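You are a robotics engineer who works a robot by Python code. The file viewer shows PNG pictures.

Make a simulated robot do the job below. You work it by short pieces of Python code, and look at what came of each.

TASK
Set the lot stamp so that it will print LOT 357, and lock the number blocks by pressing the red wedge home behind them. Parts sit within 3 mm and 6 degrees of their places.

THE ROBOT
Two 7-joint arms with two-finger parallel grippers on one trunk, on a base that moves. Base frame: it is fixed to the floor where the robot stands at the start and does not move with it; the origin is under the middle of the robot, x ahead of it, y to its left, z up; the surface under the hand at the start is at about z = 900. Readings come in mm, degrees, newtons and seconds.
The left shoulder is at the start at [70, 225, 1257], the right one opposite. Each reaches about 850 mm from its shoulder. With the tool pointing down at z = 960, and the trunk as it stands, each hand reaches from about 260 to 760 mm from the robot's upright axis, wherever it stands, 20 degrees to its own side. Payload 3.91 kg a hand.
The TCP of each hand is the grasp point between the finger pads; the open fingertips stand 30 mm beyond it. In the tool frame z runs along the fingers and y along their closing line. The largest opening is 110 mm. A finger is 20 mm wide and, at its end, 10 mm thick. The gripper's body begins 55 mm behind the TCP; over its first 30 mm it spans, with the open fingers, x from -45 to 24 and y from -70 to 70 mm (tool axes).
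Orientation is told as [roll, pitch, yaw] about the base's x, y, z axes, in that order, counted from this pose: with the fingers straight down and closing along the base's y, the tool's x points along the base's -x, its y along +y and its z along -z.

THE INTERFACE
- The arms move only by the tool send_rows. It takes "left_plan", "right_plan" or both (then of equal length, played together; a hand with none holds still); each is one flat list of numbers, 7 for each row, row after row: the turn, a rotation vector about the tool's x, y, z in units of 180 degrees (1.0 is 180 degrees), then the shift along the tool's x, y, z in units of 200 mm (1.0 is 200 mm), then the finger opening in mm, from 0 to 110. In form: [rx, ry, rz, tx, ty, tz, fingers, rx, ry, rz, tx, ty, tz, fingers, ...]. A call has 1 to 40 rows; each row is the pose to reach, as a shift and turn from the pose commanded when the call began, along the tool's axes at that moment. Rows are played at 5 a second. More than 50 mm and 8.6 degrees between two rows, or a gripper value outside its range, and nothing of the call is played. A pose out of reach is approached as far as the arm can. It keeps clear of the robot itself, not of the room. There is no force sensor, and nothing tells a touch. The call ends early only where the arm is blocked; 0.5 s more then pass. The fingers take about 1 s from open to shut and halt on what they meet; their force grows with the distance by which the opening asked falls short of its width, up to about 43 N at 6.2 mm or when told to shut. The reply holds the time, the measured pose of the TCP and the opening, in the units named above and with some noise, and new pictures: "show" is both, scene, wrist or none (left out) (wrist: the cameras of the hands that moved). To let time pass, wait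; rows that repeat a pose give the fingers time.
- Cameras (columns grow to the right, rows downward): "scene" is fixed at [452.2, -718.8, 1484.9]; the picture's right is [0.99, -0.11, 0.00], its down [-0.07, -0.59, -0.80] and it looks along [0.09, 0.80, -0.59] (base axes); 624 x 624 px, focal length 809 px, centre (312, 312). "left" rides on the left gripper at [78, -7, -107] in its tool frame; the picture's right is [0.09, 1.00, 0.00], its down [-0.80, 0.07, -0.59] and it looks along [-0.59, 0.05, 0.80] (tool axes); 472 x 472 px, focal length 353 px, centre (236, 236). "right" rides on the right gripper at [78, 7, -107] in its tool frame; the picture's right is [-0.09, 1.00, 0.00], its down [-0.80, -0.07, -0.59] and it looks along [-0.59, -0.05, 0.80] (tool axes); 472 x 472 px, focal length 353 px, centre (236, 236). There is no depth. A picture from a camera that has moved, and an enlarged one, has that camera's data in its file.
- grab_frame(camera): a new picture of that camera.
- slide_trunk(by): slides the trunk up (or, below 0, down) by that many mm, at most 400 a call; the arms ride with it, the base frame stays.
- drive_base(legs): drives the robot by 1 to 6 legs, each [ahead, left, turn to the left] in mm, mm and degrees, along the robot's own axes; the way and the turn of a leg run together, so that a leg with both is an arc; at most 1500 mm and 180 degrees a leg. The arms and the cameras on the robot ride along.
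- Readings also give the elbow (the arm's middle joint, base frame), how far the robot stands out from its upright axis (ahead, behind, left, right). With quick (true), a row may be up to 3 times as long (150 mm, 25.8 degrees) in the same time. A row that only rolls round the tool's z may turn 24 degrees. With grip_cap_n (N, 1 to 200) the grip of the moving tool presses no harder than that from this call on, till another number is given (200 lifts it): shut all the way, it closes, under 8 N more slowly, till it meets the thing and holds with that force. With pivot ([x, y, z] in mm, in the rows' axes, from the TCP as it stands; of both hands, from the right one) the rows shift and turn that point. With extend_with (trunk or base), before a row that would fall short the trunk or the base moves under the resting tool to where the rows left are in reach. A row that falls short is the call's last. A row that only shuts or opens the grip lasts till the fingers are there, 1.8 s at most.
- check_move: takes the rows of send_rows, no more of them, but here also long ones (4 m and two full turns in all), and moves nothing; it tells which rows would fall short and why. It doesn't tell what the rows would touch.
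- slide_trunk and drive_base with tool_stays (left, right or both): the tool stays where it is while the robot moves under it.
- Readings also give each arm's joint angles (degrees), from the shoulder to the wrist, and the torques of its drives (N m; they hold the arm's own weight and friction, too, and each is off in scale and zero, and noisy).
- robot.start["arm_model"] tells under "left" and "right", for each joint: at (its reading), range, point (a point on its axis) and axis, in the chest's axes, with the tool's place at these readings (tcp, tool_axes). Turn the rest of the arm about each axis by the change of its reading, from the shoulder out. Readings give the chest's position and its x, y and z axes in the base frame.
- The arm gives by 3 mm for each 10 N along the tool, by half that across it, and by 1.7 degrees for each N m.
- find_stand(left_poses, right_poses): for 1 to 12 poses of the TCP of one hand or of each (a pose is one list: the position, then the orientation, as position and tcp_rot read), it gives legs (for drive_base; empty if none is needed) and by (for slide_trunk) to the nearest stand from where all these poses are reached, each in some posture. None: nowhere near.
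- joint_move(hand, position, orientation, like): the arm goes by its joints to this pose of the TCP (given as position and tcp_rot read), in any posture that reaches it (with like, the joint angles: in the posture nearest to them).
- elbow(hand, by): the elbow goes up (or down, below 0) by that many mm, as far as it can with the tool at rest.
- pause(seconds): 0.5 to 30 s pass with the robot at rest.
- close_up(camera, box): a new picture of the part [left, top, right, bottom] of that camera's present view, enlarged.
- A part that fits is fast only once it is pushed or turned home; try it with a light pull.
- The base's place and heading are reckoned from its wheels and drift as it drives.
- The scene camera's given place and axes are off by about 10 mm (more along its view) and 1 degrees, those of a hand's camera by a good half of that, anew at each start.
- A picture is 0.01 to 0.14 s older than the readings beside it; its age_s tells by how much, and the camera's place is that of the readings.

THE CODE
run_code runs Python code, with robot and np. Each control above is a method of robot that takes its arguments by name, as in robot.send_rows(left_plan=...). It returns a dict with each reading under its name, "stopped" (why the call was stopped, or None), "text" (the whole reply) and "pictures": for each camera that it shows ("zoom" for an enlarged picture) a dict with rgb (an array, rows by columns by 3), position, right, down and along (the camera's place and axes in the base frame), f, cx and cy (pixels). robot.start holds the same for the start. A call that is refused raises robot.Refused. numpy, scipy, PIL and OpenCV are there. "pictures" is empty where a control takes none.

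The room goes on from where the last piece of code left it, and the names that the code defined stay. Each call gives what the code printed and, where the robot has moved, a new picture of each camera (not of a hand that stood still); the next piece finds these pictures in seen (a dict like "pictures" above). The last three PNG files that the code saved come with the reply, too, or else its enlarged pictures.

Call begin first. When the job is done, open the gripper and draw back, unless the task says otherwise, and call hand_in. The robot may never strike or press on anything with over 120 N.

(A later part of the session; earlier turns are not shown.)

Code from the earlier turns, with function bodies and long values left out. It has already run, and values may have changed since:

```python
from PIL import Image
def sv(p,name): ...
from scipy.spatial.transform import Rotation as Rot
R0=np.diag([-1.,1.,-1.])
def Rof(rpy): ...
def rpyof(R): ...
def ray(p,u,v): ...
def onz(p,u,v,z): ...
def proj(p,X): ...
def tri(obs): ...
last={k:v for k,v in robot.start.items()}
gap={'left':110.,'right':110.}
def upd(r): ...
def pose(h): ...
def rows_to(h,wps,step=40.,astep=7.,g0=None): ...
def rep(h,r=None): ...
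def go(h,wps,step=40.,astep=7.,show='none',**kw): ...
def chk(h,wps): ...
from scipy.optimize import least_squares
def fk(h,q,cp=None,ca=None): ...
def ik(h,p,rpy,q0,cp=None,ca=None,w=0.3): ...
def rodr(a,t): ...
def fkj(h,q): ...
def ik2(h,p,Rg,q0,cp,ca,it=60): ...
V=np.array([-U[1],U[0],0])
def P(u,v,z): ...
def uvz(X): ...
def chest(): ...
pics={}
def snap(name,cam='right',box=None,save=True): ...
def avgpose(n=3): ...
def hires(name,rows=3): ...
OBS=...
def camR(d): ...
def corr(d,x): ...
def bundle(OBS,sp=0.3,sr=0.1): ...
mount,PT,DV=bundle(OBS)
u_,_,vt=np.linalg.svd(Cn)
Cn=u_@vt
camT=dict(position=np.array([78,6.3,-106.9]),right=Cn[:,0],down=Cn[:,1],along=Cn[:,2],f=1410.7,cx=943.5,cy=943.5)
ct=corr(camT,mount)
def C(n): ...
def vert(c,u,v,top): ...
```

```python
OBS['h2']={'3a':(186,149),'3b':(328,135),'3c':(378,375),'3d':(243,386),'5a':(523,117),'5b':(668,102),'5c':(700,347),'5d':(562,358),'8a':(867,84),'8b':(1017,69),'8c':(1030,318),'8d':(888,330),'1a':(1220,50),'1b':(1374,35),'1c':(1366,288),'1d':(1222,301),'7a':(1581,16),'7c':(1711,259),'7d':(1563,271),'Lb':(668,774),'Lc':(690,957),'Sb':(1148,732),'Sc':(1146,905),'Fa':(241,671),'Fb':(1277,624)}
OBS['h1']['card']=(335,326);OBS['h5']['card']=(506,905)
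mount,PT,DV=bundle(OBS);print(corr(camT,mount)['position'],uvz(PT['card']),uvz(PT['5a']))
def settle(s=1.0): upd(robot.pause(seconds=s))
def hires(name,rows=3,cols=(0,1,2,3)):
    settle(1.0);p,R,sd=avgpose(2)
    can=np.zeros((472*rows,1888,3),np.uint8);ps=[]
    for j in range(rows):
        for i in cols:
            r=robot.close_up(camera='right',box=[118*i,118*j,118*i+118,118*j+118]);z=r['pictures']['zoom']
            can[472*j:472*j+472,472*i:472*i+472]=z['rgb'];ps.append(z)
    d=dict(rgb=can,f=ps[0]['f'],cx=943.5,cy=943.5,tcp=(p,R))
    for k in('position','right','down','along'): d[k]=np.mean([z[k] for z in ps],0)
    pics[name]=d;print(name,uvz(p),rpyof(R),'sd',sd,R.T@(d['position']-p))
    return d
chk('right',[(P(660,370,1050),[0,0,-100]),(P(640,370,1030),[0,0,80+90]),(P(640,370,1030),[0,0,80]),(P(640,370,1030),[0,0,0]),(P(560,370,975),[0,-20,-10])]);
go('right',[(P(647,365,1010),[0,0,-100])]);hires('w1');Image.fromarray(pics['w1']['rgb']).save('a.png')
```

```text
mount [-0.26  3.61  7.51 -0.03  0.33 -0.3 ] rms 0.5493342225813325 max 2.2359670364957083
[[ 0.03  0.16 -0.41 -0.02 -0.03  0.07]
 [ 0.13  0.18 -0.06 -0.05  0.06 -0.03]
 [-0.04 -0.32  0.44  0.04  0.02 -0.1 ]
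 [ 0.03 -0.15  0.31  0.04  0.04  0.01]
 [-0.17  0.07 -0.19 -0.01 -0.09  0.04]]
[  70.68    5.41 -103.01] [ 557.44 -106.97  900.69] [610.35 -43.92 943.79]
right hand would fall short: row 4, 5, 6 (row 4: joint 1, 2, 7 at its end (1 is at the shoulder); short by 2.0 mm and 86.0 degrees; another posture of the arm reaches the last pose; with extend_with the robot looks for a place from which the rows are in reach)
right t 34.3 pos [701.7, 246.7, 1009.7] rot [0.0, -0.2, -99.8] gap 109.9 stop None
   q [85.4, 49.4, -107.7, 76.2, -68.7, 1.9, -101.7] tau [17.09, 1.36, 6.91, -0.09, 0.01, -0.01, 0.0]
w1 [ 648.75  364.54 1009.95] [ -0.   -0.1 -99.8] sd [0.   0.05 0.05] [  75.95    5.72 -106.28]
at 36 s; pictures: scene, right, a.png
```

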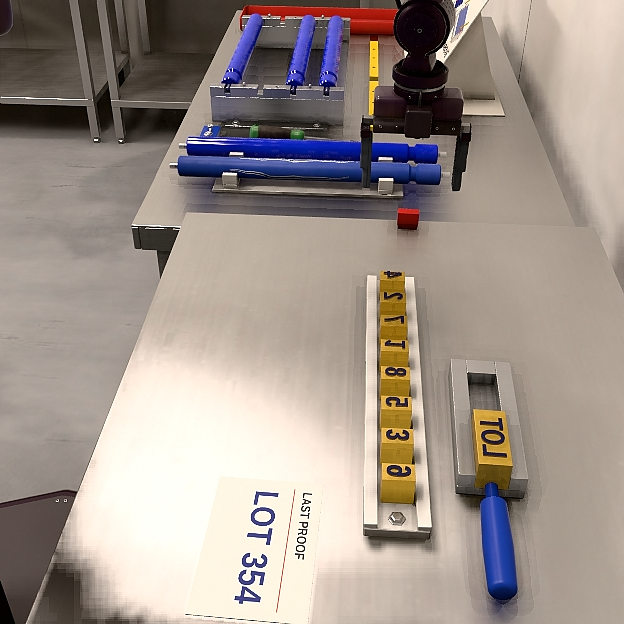

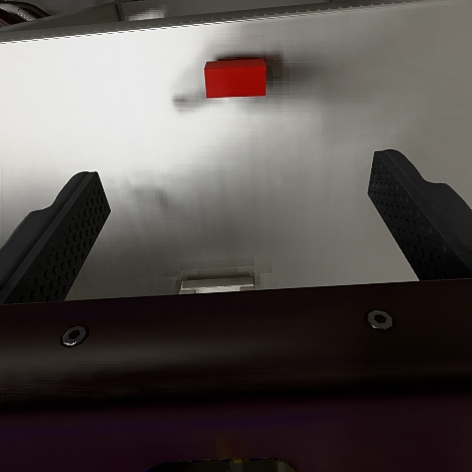

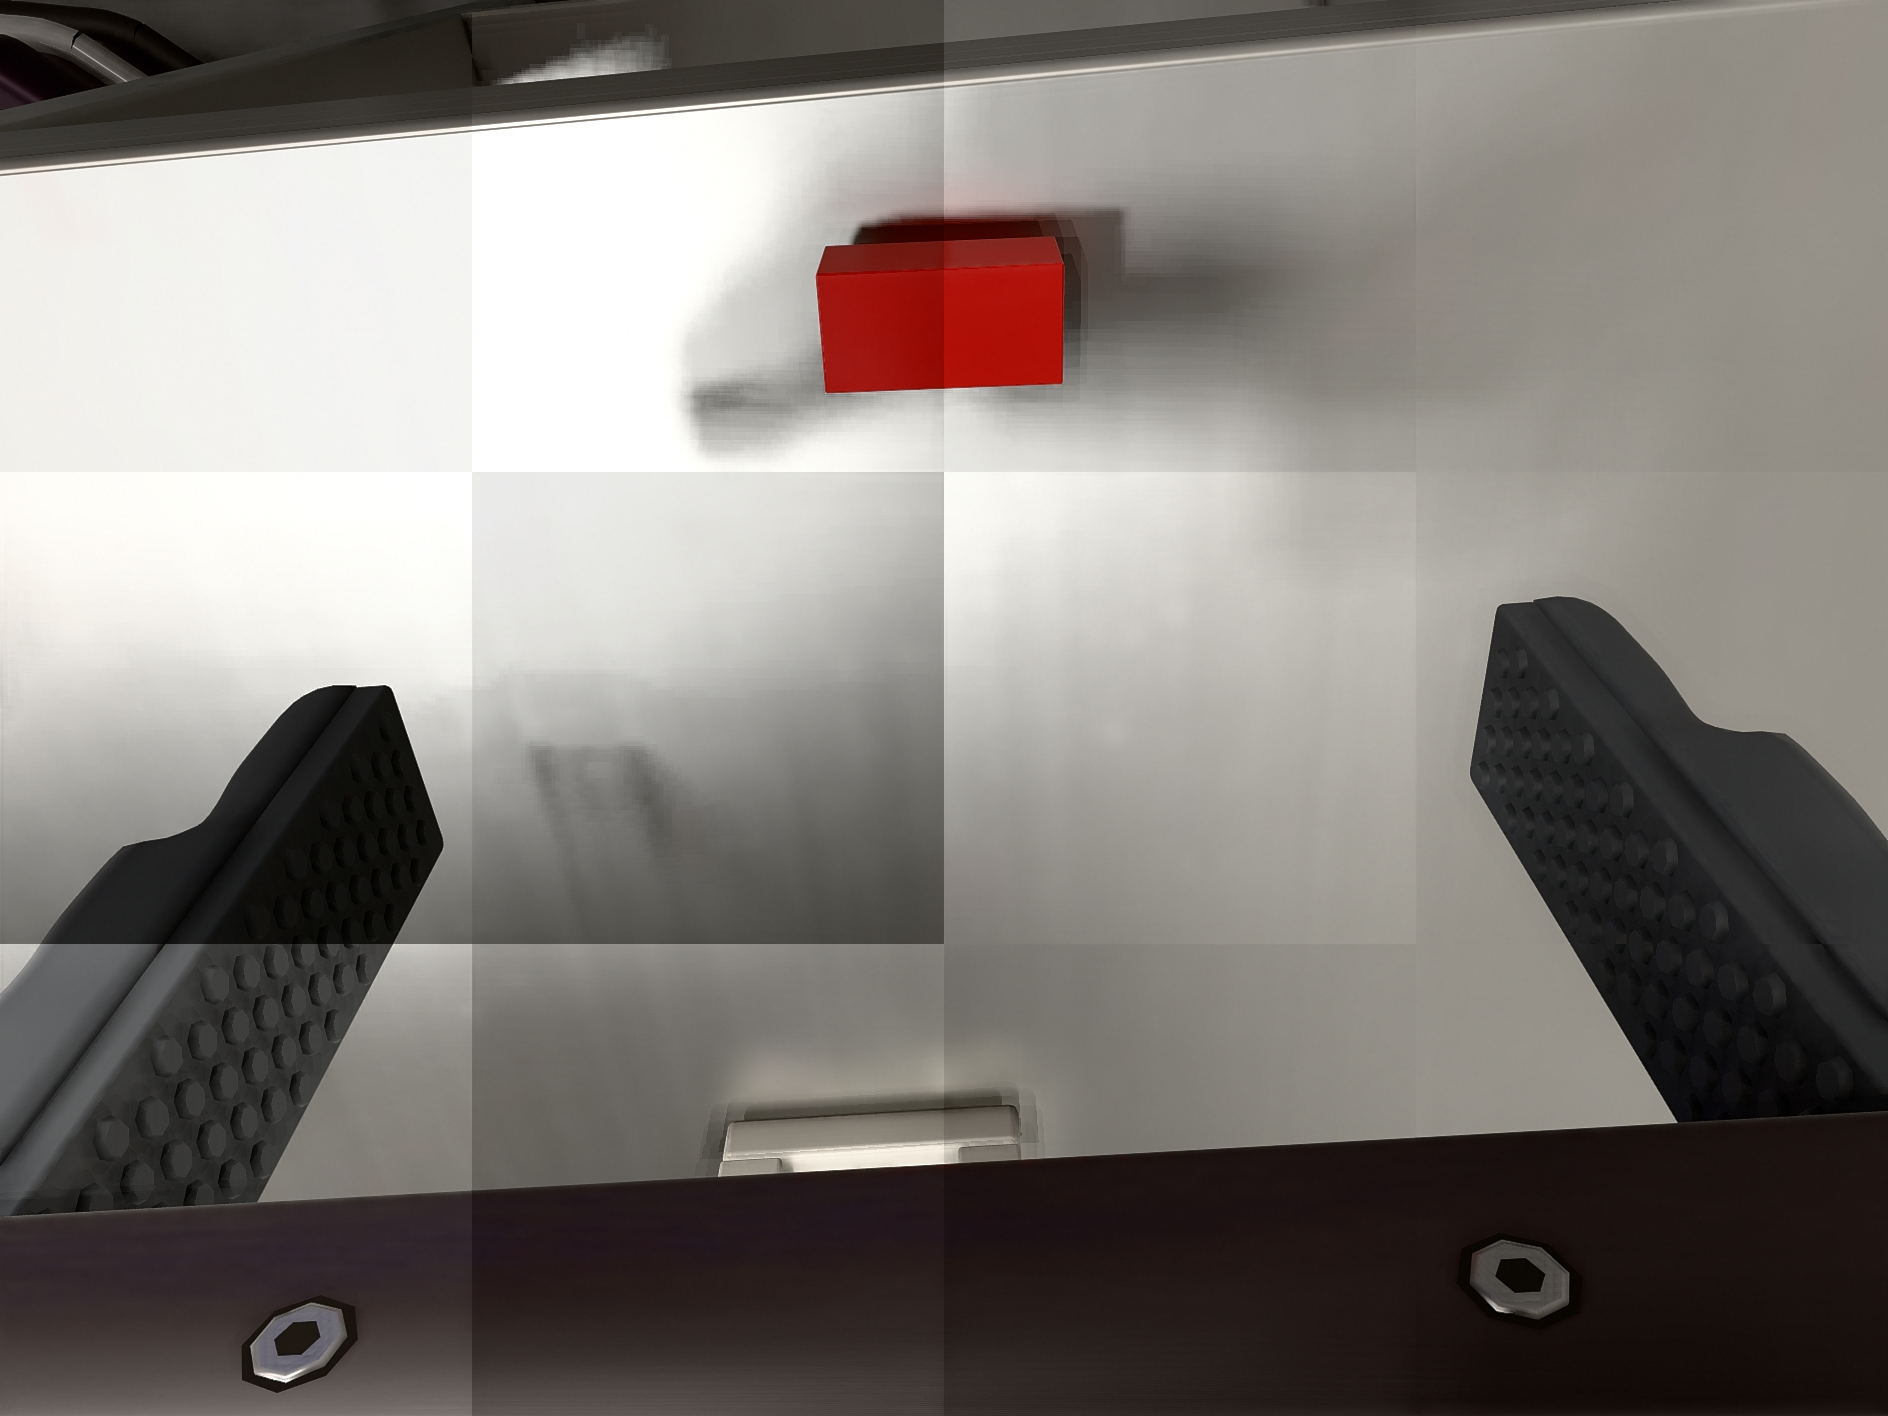

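```python
def dims(PT):
    for b in '3587L':
        if b+'a' in PT:
            Q=np.array([uvz(PT[b+k]) for k in 'abcd']);e=(Q[2]+Q[3]-Q[0]-Q[1])/2;f=(Q[1]+Q[2]-Q[0]-Q[3])/2
            print(b,'ctr',Q.mean(0),'w',np.linalg.norm(e).round(2),'l',np.linalg.norm(f).round(2),'ang',np.degrees(np.arctan2(e[1],e[0])).round(2),np.degrees(np.arctan2(-f[0],f[1])).round(2))
    for k in('Sb','Sc','Fa','Fb','card'):print(k,uvz(PT[k]))
dims(PT)
def fromtcp(d):
    p,R=d['tcp'];e=dict(d);e['position']=p+R@camT['position'];e['right'],e['down'],e['along']=(R@Cn).T;return e
for n in list(OBS): pics['t'+n]=fromtcp(pics[n])
m2,PT2,DV2=bundle({'t'+n:OBS[n] for n in OBS});dims(PT2);print(corr(camT,m2)['position'])
for mm in(mount,m2):
    print([onz(corr(camT,mm),*q,30) for q in[(390,687),(443,845),(1498,606),(1471,775)]])
Rv=lambda yaw,tilt: Rot.from_euler('z',yaw,degrees=True).as_matrix()@Rot.from_euler('y',tilt,degrees=True).as_matrix()@R0
chk('right',[(P(680,372,1000),Rv(215,0)),(P(680,372,985),Rv(170,0))]);
chk('right',[(P(680,372,1000),Rv(215,0)),(P(700,372,975),Rv(170,-10))]);
```

```text
3 ctr [625.33 -80.3  943.82] w 30.01 l 19.54 ang 0.65 0.1
5 ctr [625.23 -34.04 943.84] w 29.82 l 19.73 ang 0.22 0.07
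8 ctr [625.11  12.19 943.83] w 29.87 l 19.76 ang 0.17 0.27
7 ctr [624.92 104.36 944.25] w 29.81 l 19.63 ang 0.42 0.26
L ctr [715.24 -74.55 943.93] w 30.55 l 72.8 ang -1.92 -1.71
Sb [703.52  38.72 927.53]
Sc [733.85  37.62 927.56]
Fa [ 682.49 -109.37  928.2 ]
Fb [687.35  59.87 927.39]
card [ 557.44 -106.97  900.69]
mount [-0.36  2.58  9.53  0.01  0.5  -0.69] rms 0.6034918261805993 max 2.873192343189897
[[ 0.13  0.09 -0.29 -0.05  0.03  0.03]
 [-0.04  0.21 -0.03 -0.06  0.01 -0.17]
 [ 0.16 -0.21  0.25  0.    0.16 -0.08]
 [-0.12 -0.3   0.86  0.07 -0.06  0.15]
 [-0.11  0.14 -0.32  0.03 -0.07  0.03]]
3 ctr [625.87 -80.26 939.64] w 30.22 l 19.68 ang 1.07 0.56
5 ctr [625.4  -33.66 939.76] w 30.02 l 19.87 ang 0.66 0.5
8 ctr [624.93  12.91 939.82] w 30.08 l 19.91 ang 0.62 0.72
7 ctr [624.03 105.7  940.41] w 30.0 l 19.8 ang 0.75 0.69
L ctr [716.42 -73.83 939.58] w 30.81 l 73.46 ang -1.46 -1.23
Sb [703.7   40.3  923.37]
Sc [734.28  39.41 923.36]
Fa [ 683.71 -109.21  923.67]
Fb [687.24  61.44 923.32]
card [ 557.51 -107.75  896.08]
[  70.32    5.27 -100.78]
[array([  9.8 , -56.57,  30.  ]), array([ -9.59, -56.7 ,  30.  ]), array([ 9.68, 56.31, 30.  ]), array([-9.67, 56.39, 30.  ])]
[array([ 10.09, -55.43,  30.  ]), array([ -8.97, -55.42,  30.  ]), array([10.87, 55.52, 30.  ]), array([-8.13, 55.73, 30.  ])]
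every row is in reach
every row is in reach
at 36 s; pictures: scene
```

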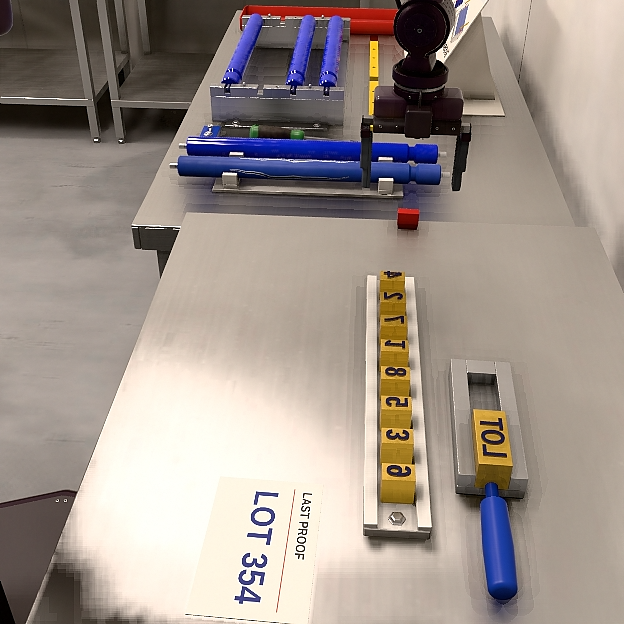

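```python
go('right',[(P(680,372,1000),Rv(215,0)),(P(715,372,975),Rv(170,-10))],astep=8);hires('w2');Image.fromarray(pics['w2']['rgb']).save('a.png')
```

```text
right t 39.7 pos [769.4, 245.0, 973.3] rot [0.0, -10.3, 170.0] gap 109.9 stop None
   q [75.0, 22.3, -113.4, 15.0, -74.5, 31.1, -42.2] tau [20.07, 2.21, 1.98, -2.72, -0.33, 0.04, -0.02]
w2 [715.24 374.49 973.3 ] [  0.  -10.3 170. ] sd [0. 0. 0.] [  76.95    7.53 -107.59]
at 42 s; pictures: scene, right, a.png
```

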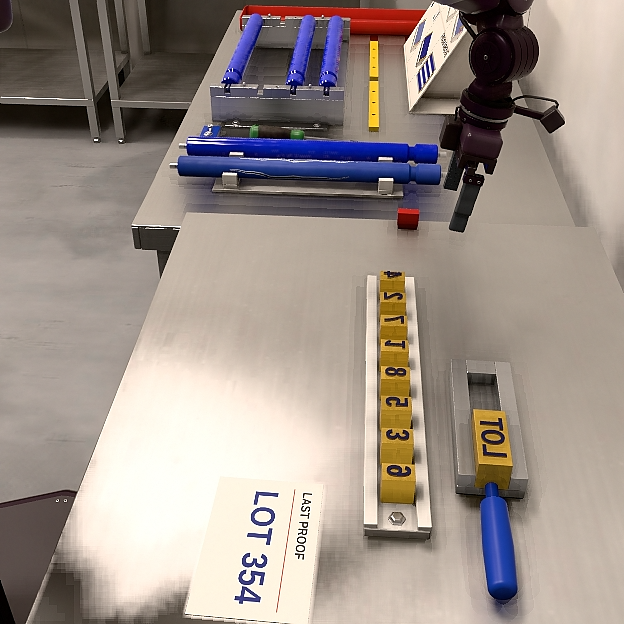

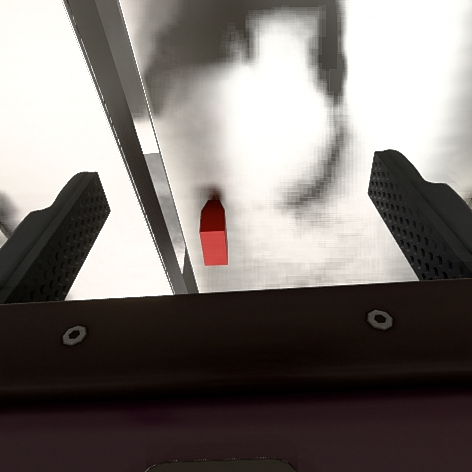

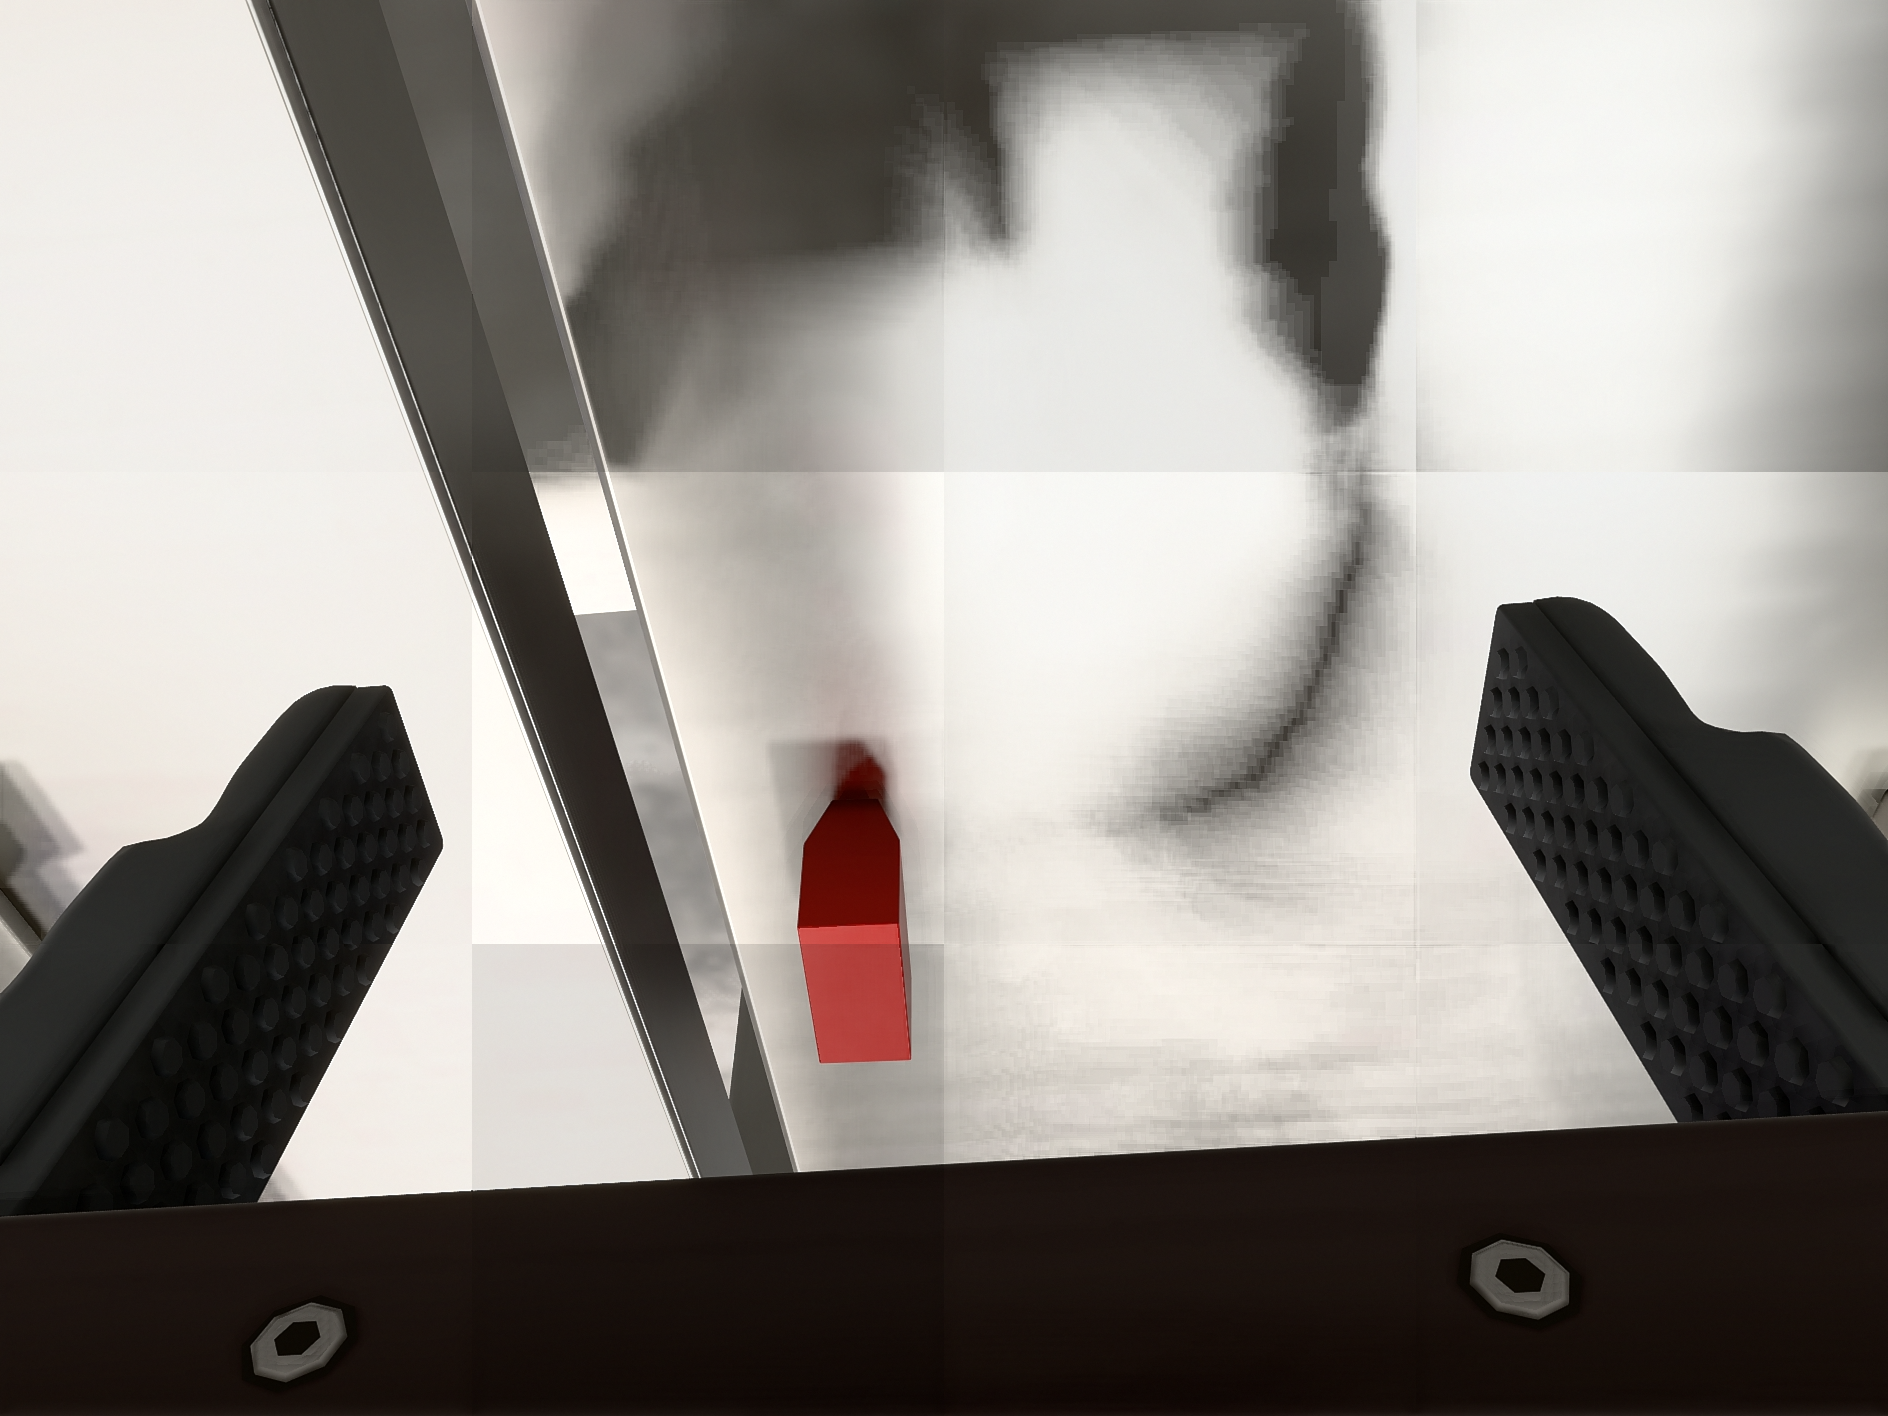

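```python
W1={'a':(826,393),'b':(816,275),'c':(1063,265),'d':(1063,383),'sc':(1055,237)};W2={'c':(798,928),'d':(897,924),'a':(911,1059),'b':(820,1063),'sc':(805,844)}
WP={}
for k in W1:
    X,e=tri([(C('w1'),*W1[k]),(C('w2'),*W2[k])]);WP[k]=X;print(k,uvz(X),e)
def onplane(c,u,v,X0,n):
    o,d=ray(c,u,v);return o+d*((X0-o)@n)/(d@n)
n=(WP['c']+WP['d']-WP['a']-WP['b']);n[2]=0;n/=np.linalg.norm(n);print('ang',np.degrees(np.arctan2(n[1],n[0])))
for q in[(798,928),(897,924),(805,844),(899,839),(834,800),(878,799)]:print(uvz(onplane(C('w2'),*q,(WP['c']+WP['d'])/2,n)))
print('slot floor at LOT',vert(C('h5'),1316,578,PT['Lc']),vert(C('h2'),723,893,PT['Lc']))
print('slot floor at wall',vert(C('h3'),597,633,PT['Sc']))
print('block bottoms',vert(C('h5'),816,546,PT['5c']),vert(C('h4'),1386,410,PT['3c']))
go('right',[(P(690,340,1030),Rv(170,0)),(P(640,100,1040),Rv(215,0)),(P(625,-70,1010),Rv(260,0))],astep=8);hires('h6');Image.fromarray(pics['h6']['rgb']).save('a.png')
```

```text
a [634.34 384.11 927.58] [array([-0.6,  2.9]), array([-2.3, -0.9])]
b [634.94 397.95 927.79] [array([-0.6,  2.5]), array([-1.9, -0.7])]
c [664.64 396.73 927.79] [array([-0.7,  2.2]), array([-2. , -0.6])]
d [664.24 383.11 927.88] [array([-0.7,  2.2]), array([-2. , -0.7])]
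sc [664.72 396.71 910.82] [array([-0.9,  2.9]), array([-2.5, -0.8])]
ang -12.124563501093604
[664.68 396.48 927.96]
[664.18 382.87 927.97]
[664.68 396.38 910.96]
[664.17 382.68 910.73]
[664.54 392.5  901.46]
[664.29 385.88 901.66]
slot floor at LOT (array([731.5 , -38.69, 912.09]), np.float64(0.16029949844378477)) (array([731.7 , -38.5 , 912.37]), np.float64(0.12671513264332385))
slot floor at wall (array([734.2 ,  37.38, 913.19]), np.float64(0.4271218601975551))
block bottoms (array([640.19, -24.09, 915.11]), np.float64(0.05065692754007679)) (array([640.4 , -70.27, 914.91]), np.float64(0.09153441895504551))
right t 45.9 pos [600.7, -179.4, 1008.3] rot [0.1, 0.2, -100.2] gap 109.9 stop None
   q [52.4, 114.7, -98.0, 101.9, -45.1, 6.5, -140.3] tau [1.14, 9.28, 6.11, -0.8, -0.1, -0.02, -0.01]
h6 [ 622.26  -72.04 1008.4 ] [   0.1    0.2 -100.3] sd [0. 0. 0.] [  76.18    7.35 -107.52]
at 48 s; pictures: scene, right, a.png
```

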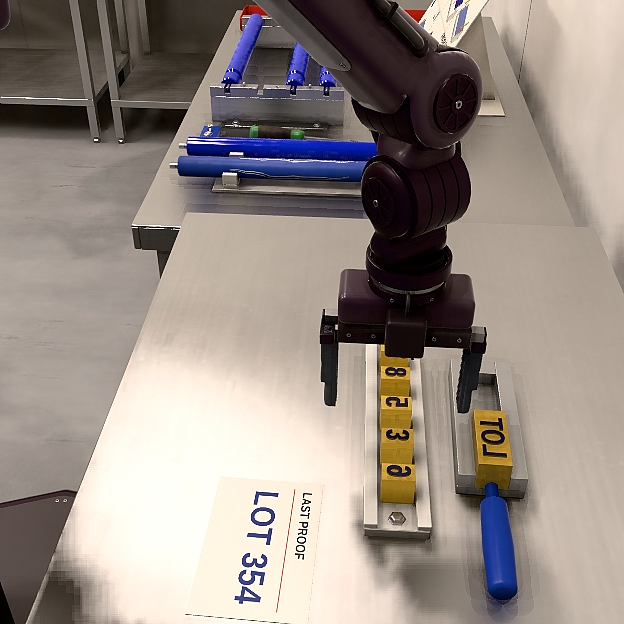

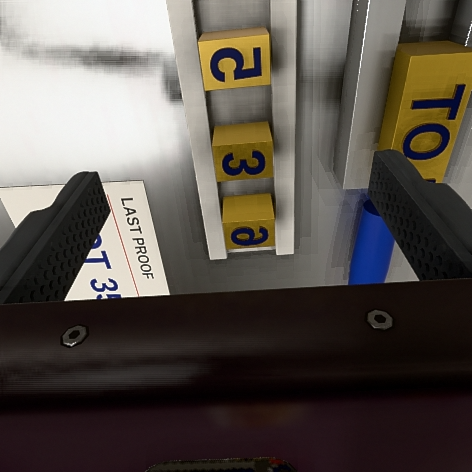

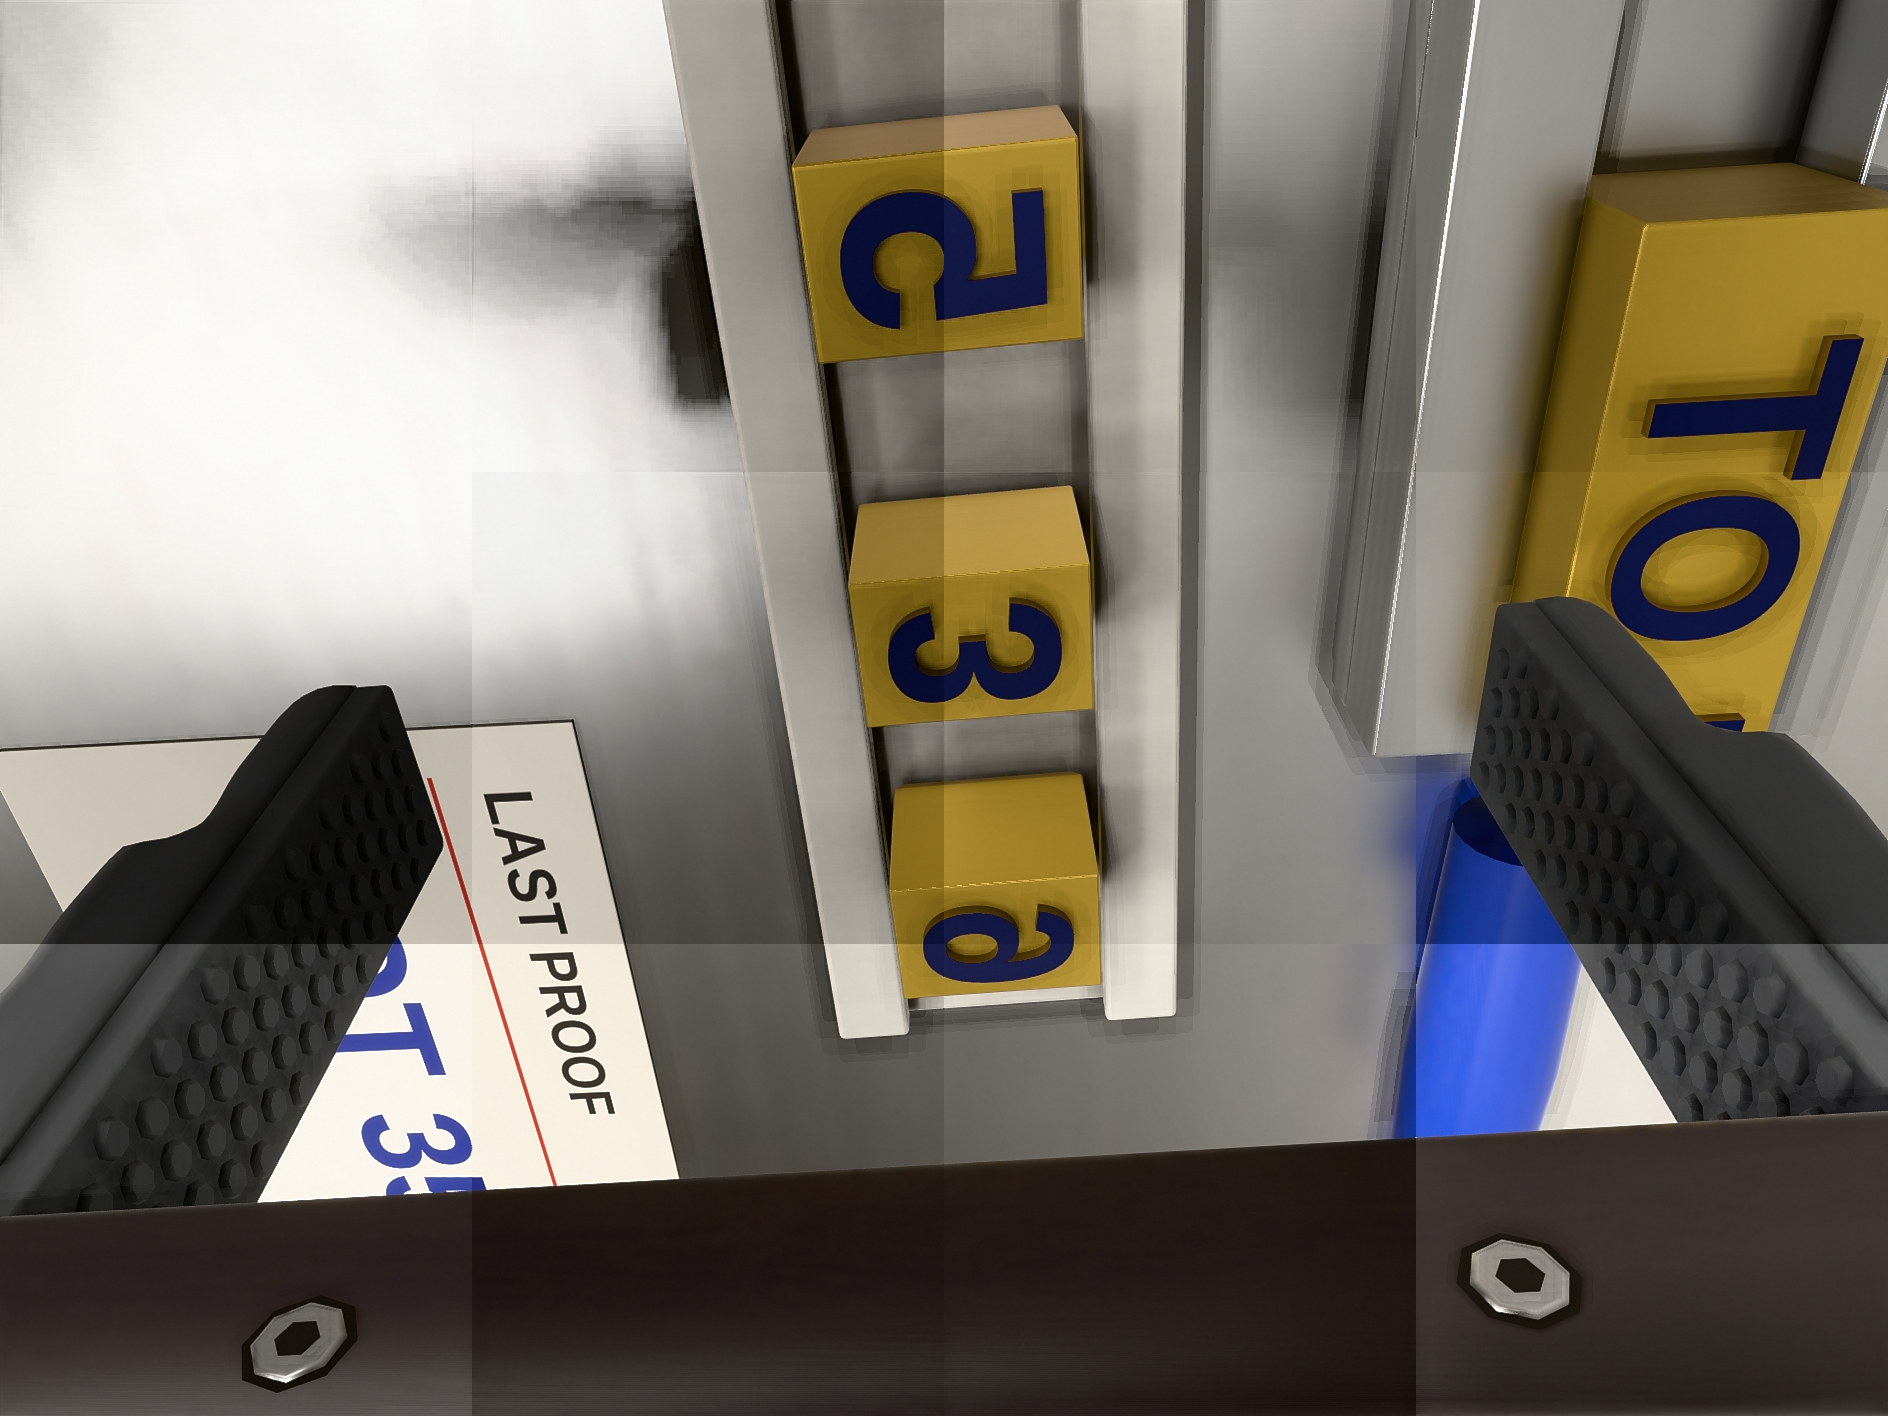

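```python
def campose(d):
    R=camR(d)@Cn.T;u_,_,vt=np.linalg.svd(R);R=u_@vt
    return np.array(d['position'])-R@camT['position'],R
cur={}
def sense(s=0.6):
    if s: settle(s)
    d=robot.grab_frame(camera='right')['pictures']['right'];cur['p'],cur['R']=campose(d);return cur['p'],cur['R']
def pose(h):
    if h=='right' and cur: return cur['p'].copy(),cur['R'].copy()
    return np.array(last[h+'_position'],float),Rof(last[h+'_tcp_rot'])
def mv(wps,step=40.,astep=8.,s=0.8,**kw):
    rows,g=rows_to('right',wps,step,astep)
    r=upd(robot.send_rows(right_plan=[float(x) for row in rows for x in row],**kw));gap['right']=g;st=r['stopped']
    p,R=sense(s)
    print('cam-uvz',uvz(p),'rpy',rpyof(R),'| read',uvz(last['right_position']),'gap',last['right_finger_gap'],'stop',st,'tau',last['right_joint torques'])
    return r
for i in range(3):
    p,R=sense();print(uvz(p),rpyof(R),uvz(last['right_position']),last['right_tcp_rot'])
mv([(P(625.3,-82.8,1020),Rv(170,0),52),(P(625.3,-82.8,1000),Rv(80.3,0),52)]);
mv([(P(625.3,-82.8,990),Rv(80.3,0),52)]);print(last['right_joint angles'])
hires('g3',cols=(1,2));Image.fromarray(pics['g3']['rgb'][:1200,472:1416]).save('a.png')
```

```text
[ 623.14  -73.67 1008.99] [   0.02    0.3  -100.3 ] [ 622.26  -72.04 1008.4 ] [0.1, 0.2, -100.3]
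[ 623.16  -73.77 1008.99] [   0.02    0.3  -100.3 ] [ 622.26  -72.04 1008.4 ] [0.1, 0.2, -100.3]
[ 623.16  -73.77 1008.99] [   0.02    0.3  -100.3 ] [ 622.26  -72.04 1008.4 ] [0.1, 0.2, -100.3]
cam-uvz [ 624.7   -79.85 1000.41] rpy [-0.13  0.37 80.56] | read [ 623.7   -80.21 1000.6 ] gap 52.2 stop None tau [-0.78, 2.27, 6.77, 0.05, -0.04, 0.05, -0.04]
cam-uvz [622.42 -84.03 990.44] rpy [ 0.06 -0.11 80.08] | read [624.07 -82.89 991.1 ] gap 52.2 stop None tau [-0.59, 1.99, 6.56, -0.03, -0.04, 0.01, 0.01]
[83.3, 117.2, -116.6, 96.7, -57.2, -0.4, 29.2]
g3 [624.07 -82.89 991.1 ] [ 0.2 -0.2 80.2] sd [0. 0. 0.] [  78.95    8.39 -106.35]
at 60 s; pictures: scene, right, a.png
```

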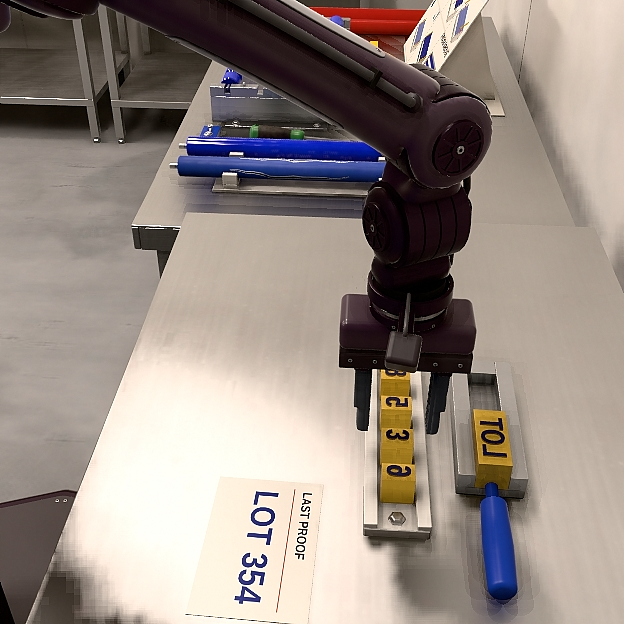

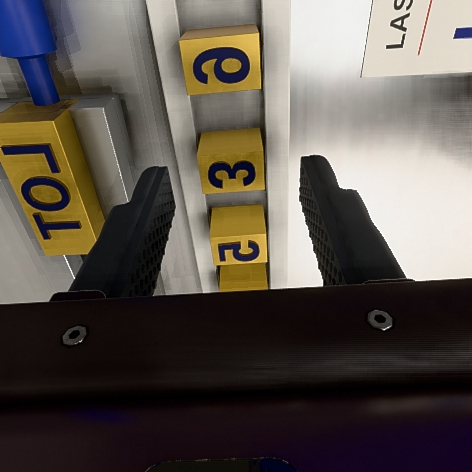

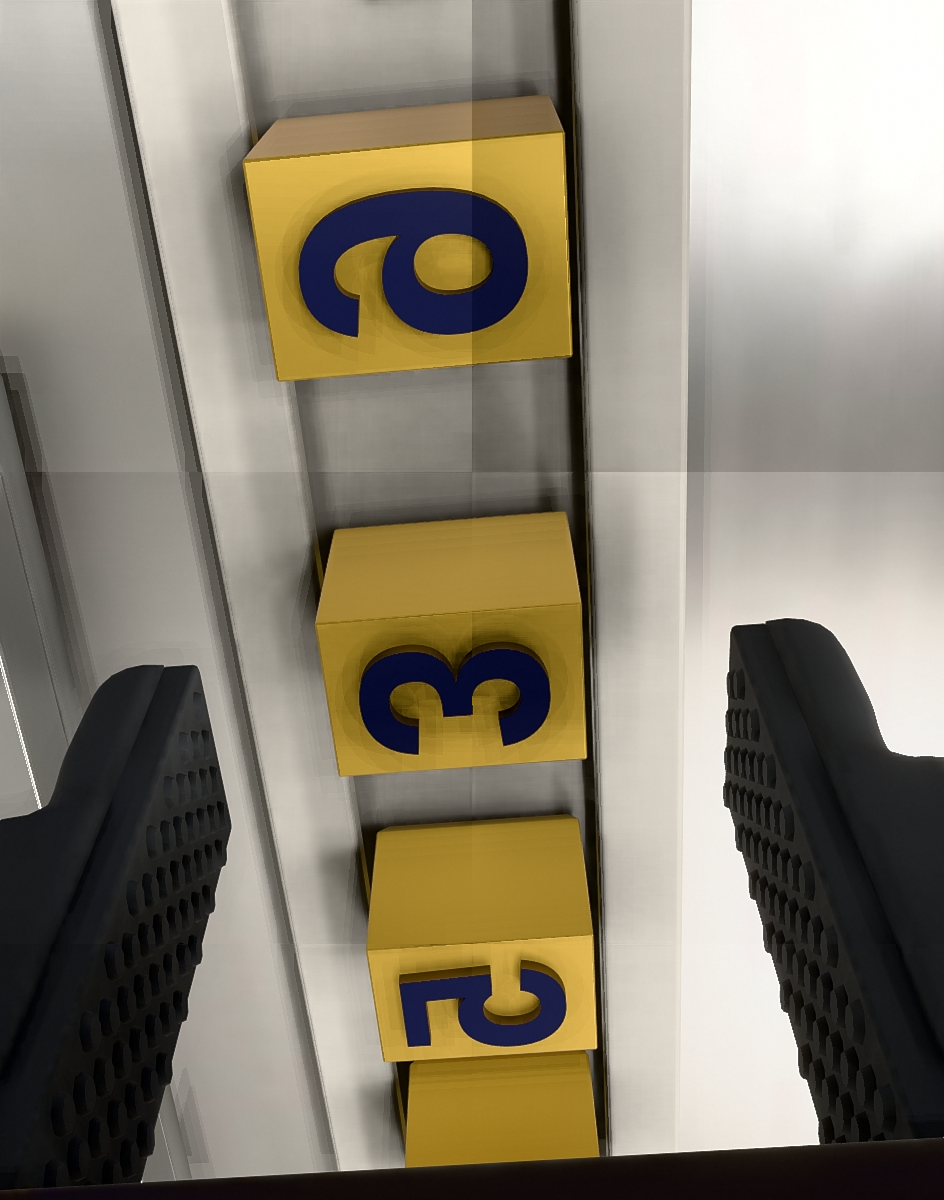

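```python
OBS['g3']={k:(u+472,v) for k,(u,v) in {'3d':(316,624),'3a':(581,602),'3b':(586,758),'3c':(340,776),'5d':(368,950),'5a':(591,936),'5b':(597,1048),'5c':(384,1061)}.items()}
OBS['h6']={'5b':(793,168),'5c':(1077,136),'5d':(1083,338),'5a':(820,363),'3b':(848,584),'3c':(1089,564),'3d':(1093,708),'3a':(867,727),'Lb':(1645,224),'Fa':(1374,755),'card':(573,720)}
OBS['w1']={'W'+k:v for k,v in W1.items()};OBS['w2']={'W'+k:v for k,v in W2.items()}
FT=[((390,687),1,-1),((443,845),-1,-1),((1498,606),1,1),((1471,775),-1,1)]
def mkcam(p,R,m):
    c=corr(camT,m);return dict(position=p+R@c['position'],right=R@c['right'],down=R@c['down'],along=R@c['along'],f=1410.7,cx=943.5,cy=943.5)
def bundle2(OBS,sa=(0.8,0.15),sb=(0.8,0.15)):
    views=list(OBS);names=sorted({k for v in OBS.values() for k in v});nv=len(views)
    X0=np.array([tri([(corr(pics[v],mount),*OBS[v][k]) for v in views if k in OBS[v]])[0] for k in names])
    A=[pics[v]['tcp'] for v in views];B=[campose(pics[v]) for v in views]
    def un(x,i): d=x[9+6*i:15+6*i];return A[i][0]+d[:3],Rot.from_rotvec(np.radians(d[3:])).as_matrix()@A[i][1]
    def f(x):
        X=x[9+6*nv:].reshape(-1,3);out=[x[:3]/6,x[3:6]/0.7,[(x[6]-9.7)/0.5,(x[7]-55.3)/0.4,(x[8]-29.5)/1.0],[(X[names.index('card')][2]-900.6)/1.5]]
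        c=corr(camT,x[:6])
        for q,sx,sy in FT: out.append((proj(c,[sx*x[6],sy*x[7],x[8]])-q)/2)
        for i,v in enumerate(views):
            p,R=un(x,i);ks=list(OBS[v]);d=x[9+6*i:15+6*i]
            out.append((proj(mkcam(p,R,x[:6]),X[[names.index(k) for k in ks]])-np.array([OBS[v][k] for k in ks])).ravel()/0.8)
            out+=[d[:3]/sa[0],d[3:]/sa[1],(p-B[i][0])/sb[0],np.degrees(Rot.from_matrix(R@B[i][1].T).as_rotvec())/sb[1]]
        return np.concatenate(out)
    s=least_squares(f,np.r_[mount,9.7,55.3,29.5,np.zeros(6*nv),X0.ravel()],loss='soft_l1');x=s.x
    print('mount',x[:9],corr(camT,x[:6])['position'],'rms',np.sqrt(np.mean(s.fun**2)),'max',np.abs(s.fun).max())
    TP={}
    for i,v in enumerate(views):
        p,R=un(x,i);TP[v]=(p,R);print(v,'vs read',uvz(p-A[i][0]),x[12+6*i:15+6*i],'vs cam',uvz(p-B[i][0]),np.degrees(Rot.from_matrix(R@B[i][1].T).as_rotvec()))
    return x[:6],dict(zip(names,x[9+6*nv:].reshape(-1,3))),TP
M,PT,TP=bundle2(OBS);dims(PT)
print([uvz(PT['W'+k]) for k in 'abcd'])
print(uvz(TP['g3'][0]),rpyof(TP['g3'][1]))
```

```text
mount [-0.12  3.64  8.97 -0.02  0.33 -0.36  9.56 55.79 29.57] [  69.78    5.47 -101.86] rms 0.6473231540037307 max 3.0060681322946436
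h1 vs read [ 0.25  0.07 -0.06] [ 0.01 -0.07 -0.  ] vs cam [0.35 0.26 0.41] [ 0.03  0.07 -0.06]
h3 vs read [-0.05  0.37  0.35] [-0.09 -0.12  0.16] vs cam [-0.03  0.19  0.1 ] [0.1  0.03 0.08]
h4 vs read [ 0.16 -1.07 -0.4 ] [0.   0.11 0.14] vs cam [ 0.78  0.55 -0.77] [ 0.01 -0.02  0.14]
h5 vs read [-0.39 -0.68 -0.99] [-0.02 -0.05 -0.14] vs cam [ 0.26  0.99 -0.58] [ 0.03 -0.02  0.05]
h2 vs read [-0.48 -0.8   0.66] [-0.01  0.2  -0.04] vs cam [-0.33 -0.    0.37] [-0.03 -0.   -0.04]
g3 vs read [-0.2  -0.77 -0.18] [-0.05 -0.1  -0.09] vs cam [1.44 0.36 0.48] [0.06 0.03 0.03]
h6 vs read [-0.11 -0.44  0.35] [ 0.06  0.01 -0.07] vs cam [-0.99  1.19 -0.14] [-0.06 -0.05 -0.06]
w1 vs read [-0.65 -1.14 -0.42] [ 0.05  0.06 -0.11] vs cam [0.44 0.65 0.35] [-0.1  -0.03  0.11]
w2 vs read [-0.24 -0.46  0.31] [-0.03 -0.1  -0.03] vs cam [ 0.37  0.78 -0.25] [0.06 0.07 0.02]
3 ctr [625.78 -79.41 943.73] w 29.78 l 19.64 ang 0.42 0.11
5 ctr [625.64 -33.38 943.9 ] w 29.63 l 19.6 ang 0.36 0.29
8 ctr [625.44  12.6  943.85] w 29.7 l 19.65 ang 0.26 0.35
7 ctr [625.13 104.26 944.3 ] w 29.64 l 19.55 ang 0.39 0.33
L ctr [715.19 -73.55 943.78] w 30.4 l 72.47 ang -1.91 -1.62
Sb [703.35  39.1  927.64]
Sc [733.49  38.03 927.67]
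Fa [ 682.67 -108.18  928.29]
Fb [687.25  60.09 927.51]
card [ 558.14 -106.14  900.66]
[array([635.04, 384.34, 927.82]), array([635.59, 398.06, 928.01]), array([665.1 , 396.91, 928.03]), array([664.75, 383.4 , 928.15])]
[623.87 -83.66 990.92] [ 0.09 -0.16 80.11]
at 60 s; pictures: none, as the robot has not moved
```

```python
bias=P(-0.2,-0.5,0)
def sense(s=0.6):
    if s: settle(s)
    cur['p']=np.array(last['right_position'])+bias;cur['R']=Rof(last['right_tcp_rot']);return cur['p'],cur['R']
cur['p'],cur['R']=TP['g3']
mv([(P(625.8,-81.9,980),Rv(80.3,0),52,10),(P(625.8,-81.9,961),Rv(80.3,0),52,7)]);
def look(name,box=(118,118,354,354),fn='a.png'):
    # two-by-two tiles at 4x
    can=np.zeros((1888,1888,3),np.uint8);x0,y0=box[0],box[1]
    for j in range(2):
        for i in range(2):
            z=robot.close_up(camera='right',box=[x0+118*i,y0+118*j,x0+118*i+118,y0+118*j+118])['pictures']['zoom']
            can[4*y0+472*j:4*y0+472*j+472,4*x0+472*i:4*x0+472*i+472]=z['rgb']
    d=dict(z);d.update(rgb=can,cx=943.5,cy=943.5,tcp=(np.array(last['right_position']),Rof(last['right_tcp_rot'])),off=(4*x0,4*y0));pics[name]=d
    Image.fromarray(can[4*y0:4*y0+944,4*x0:4*x0+944]).save(fn);print('offset',d['off']);return d
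def scene(box,fn='b.png'):
    z=robot.close_up(camera='scene',box=box)['pictures']['zoom'];Image.fromarray(z['rgb']).save(fn);return z
look('g3b',(118,75));scene([345,380,455,490]);
```

```text
cam-uvz [624.74 -83.14 961.8 ] rpy [ 0.2 -0.2 80.2] | read [624.94 -82.64 961.8 ] gap 52.2 stop None tau [-0.03, 1.56, 6.21, 0.15, -0.1, -0.01, -0.01]
offset (472, 300)
at 62 s; pictures: scene, right, a.png, b.png
```

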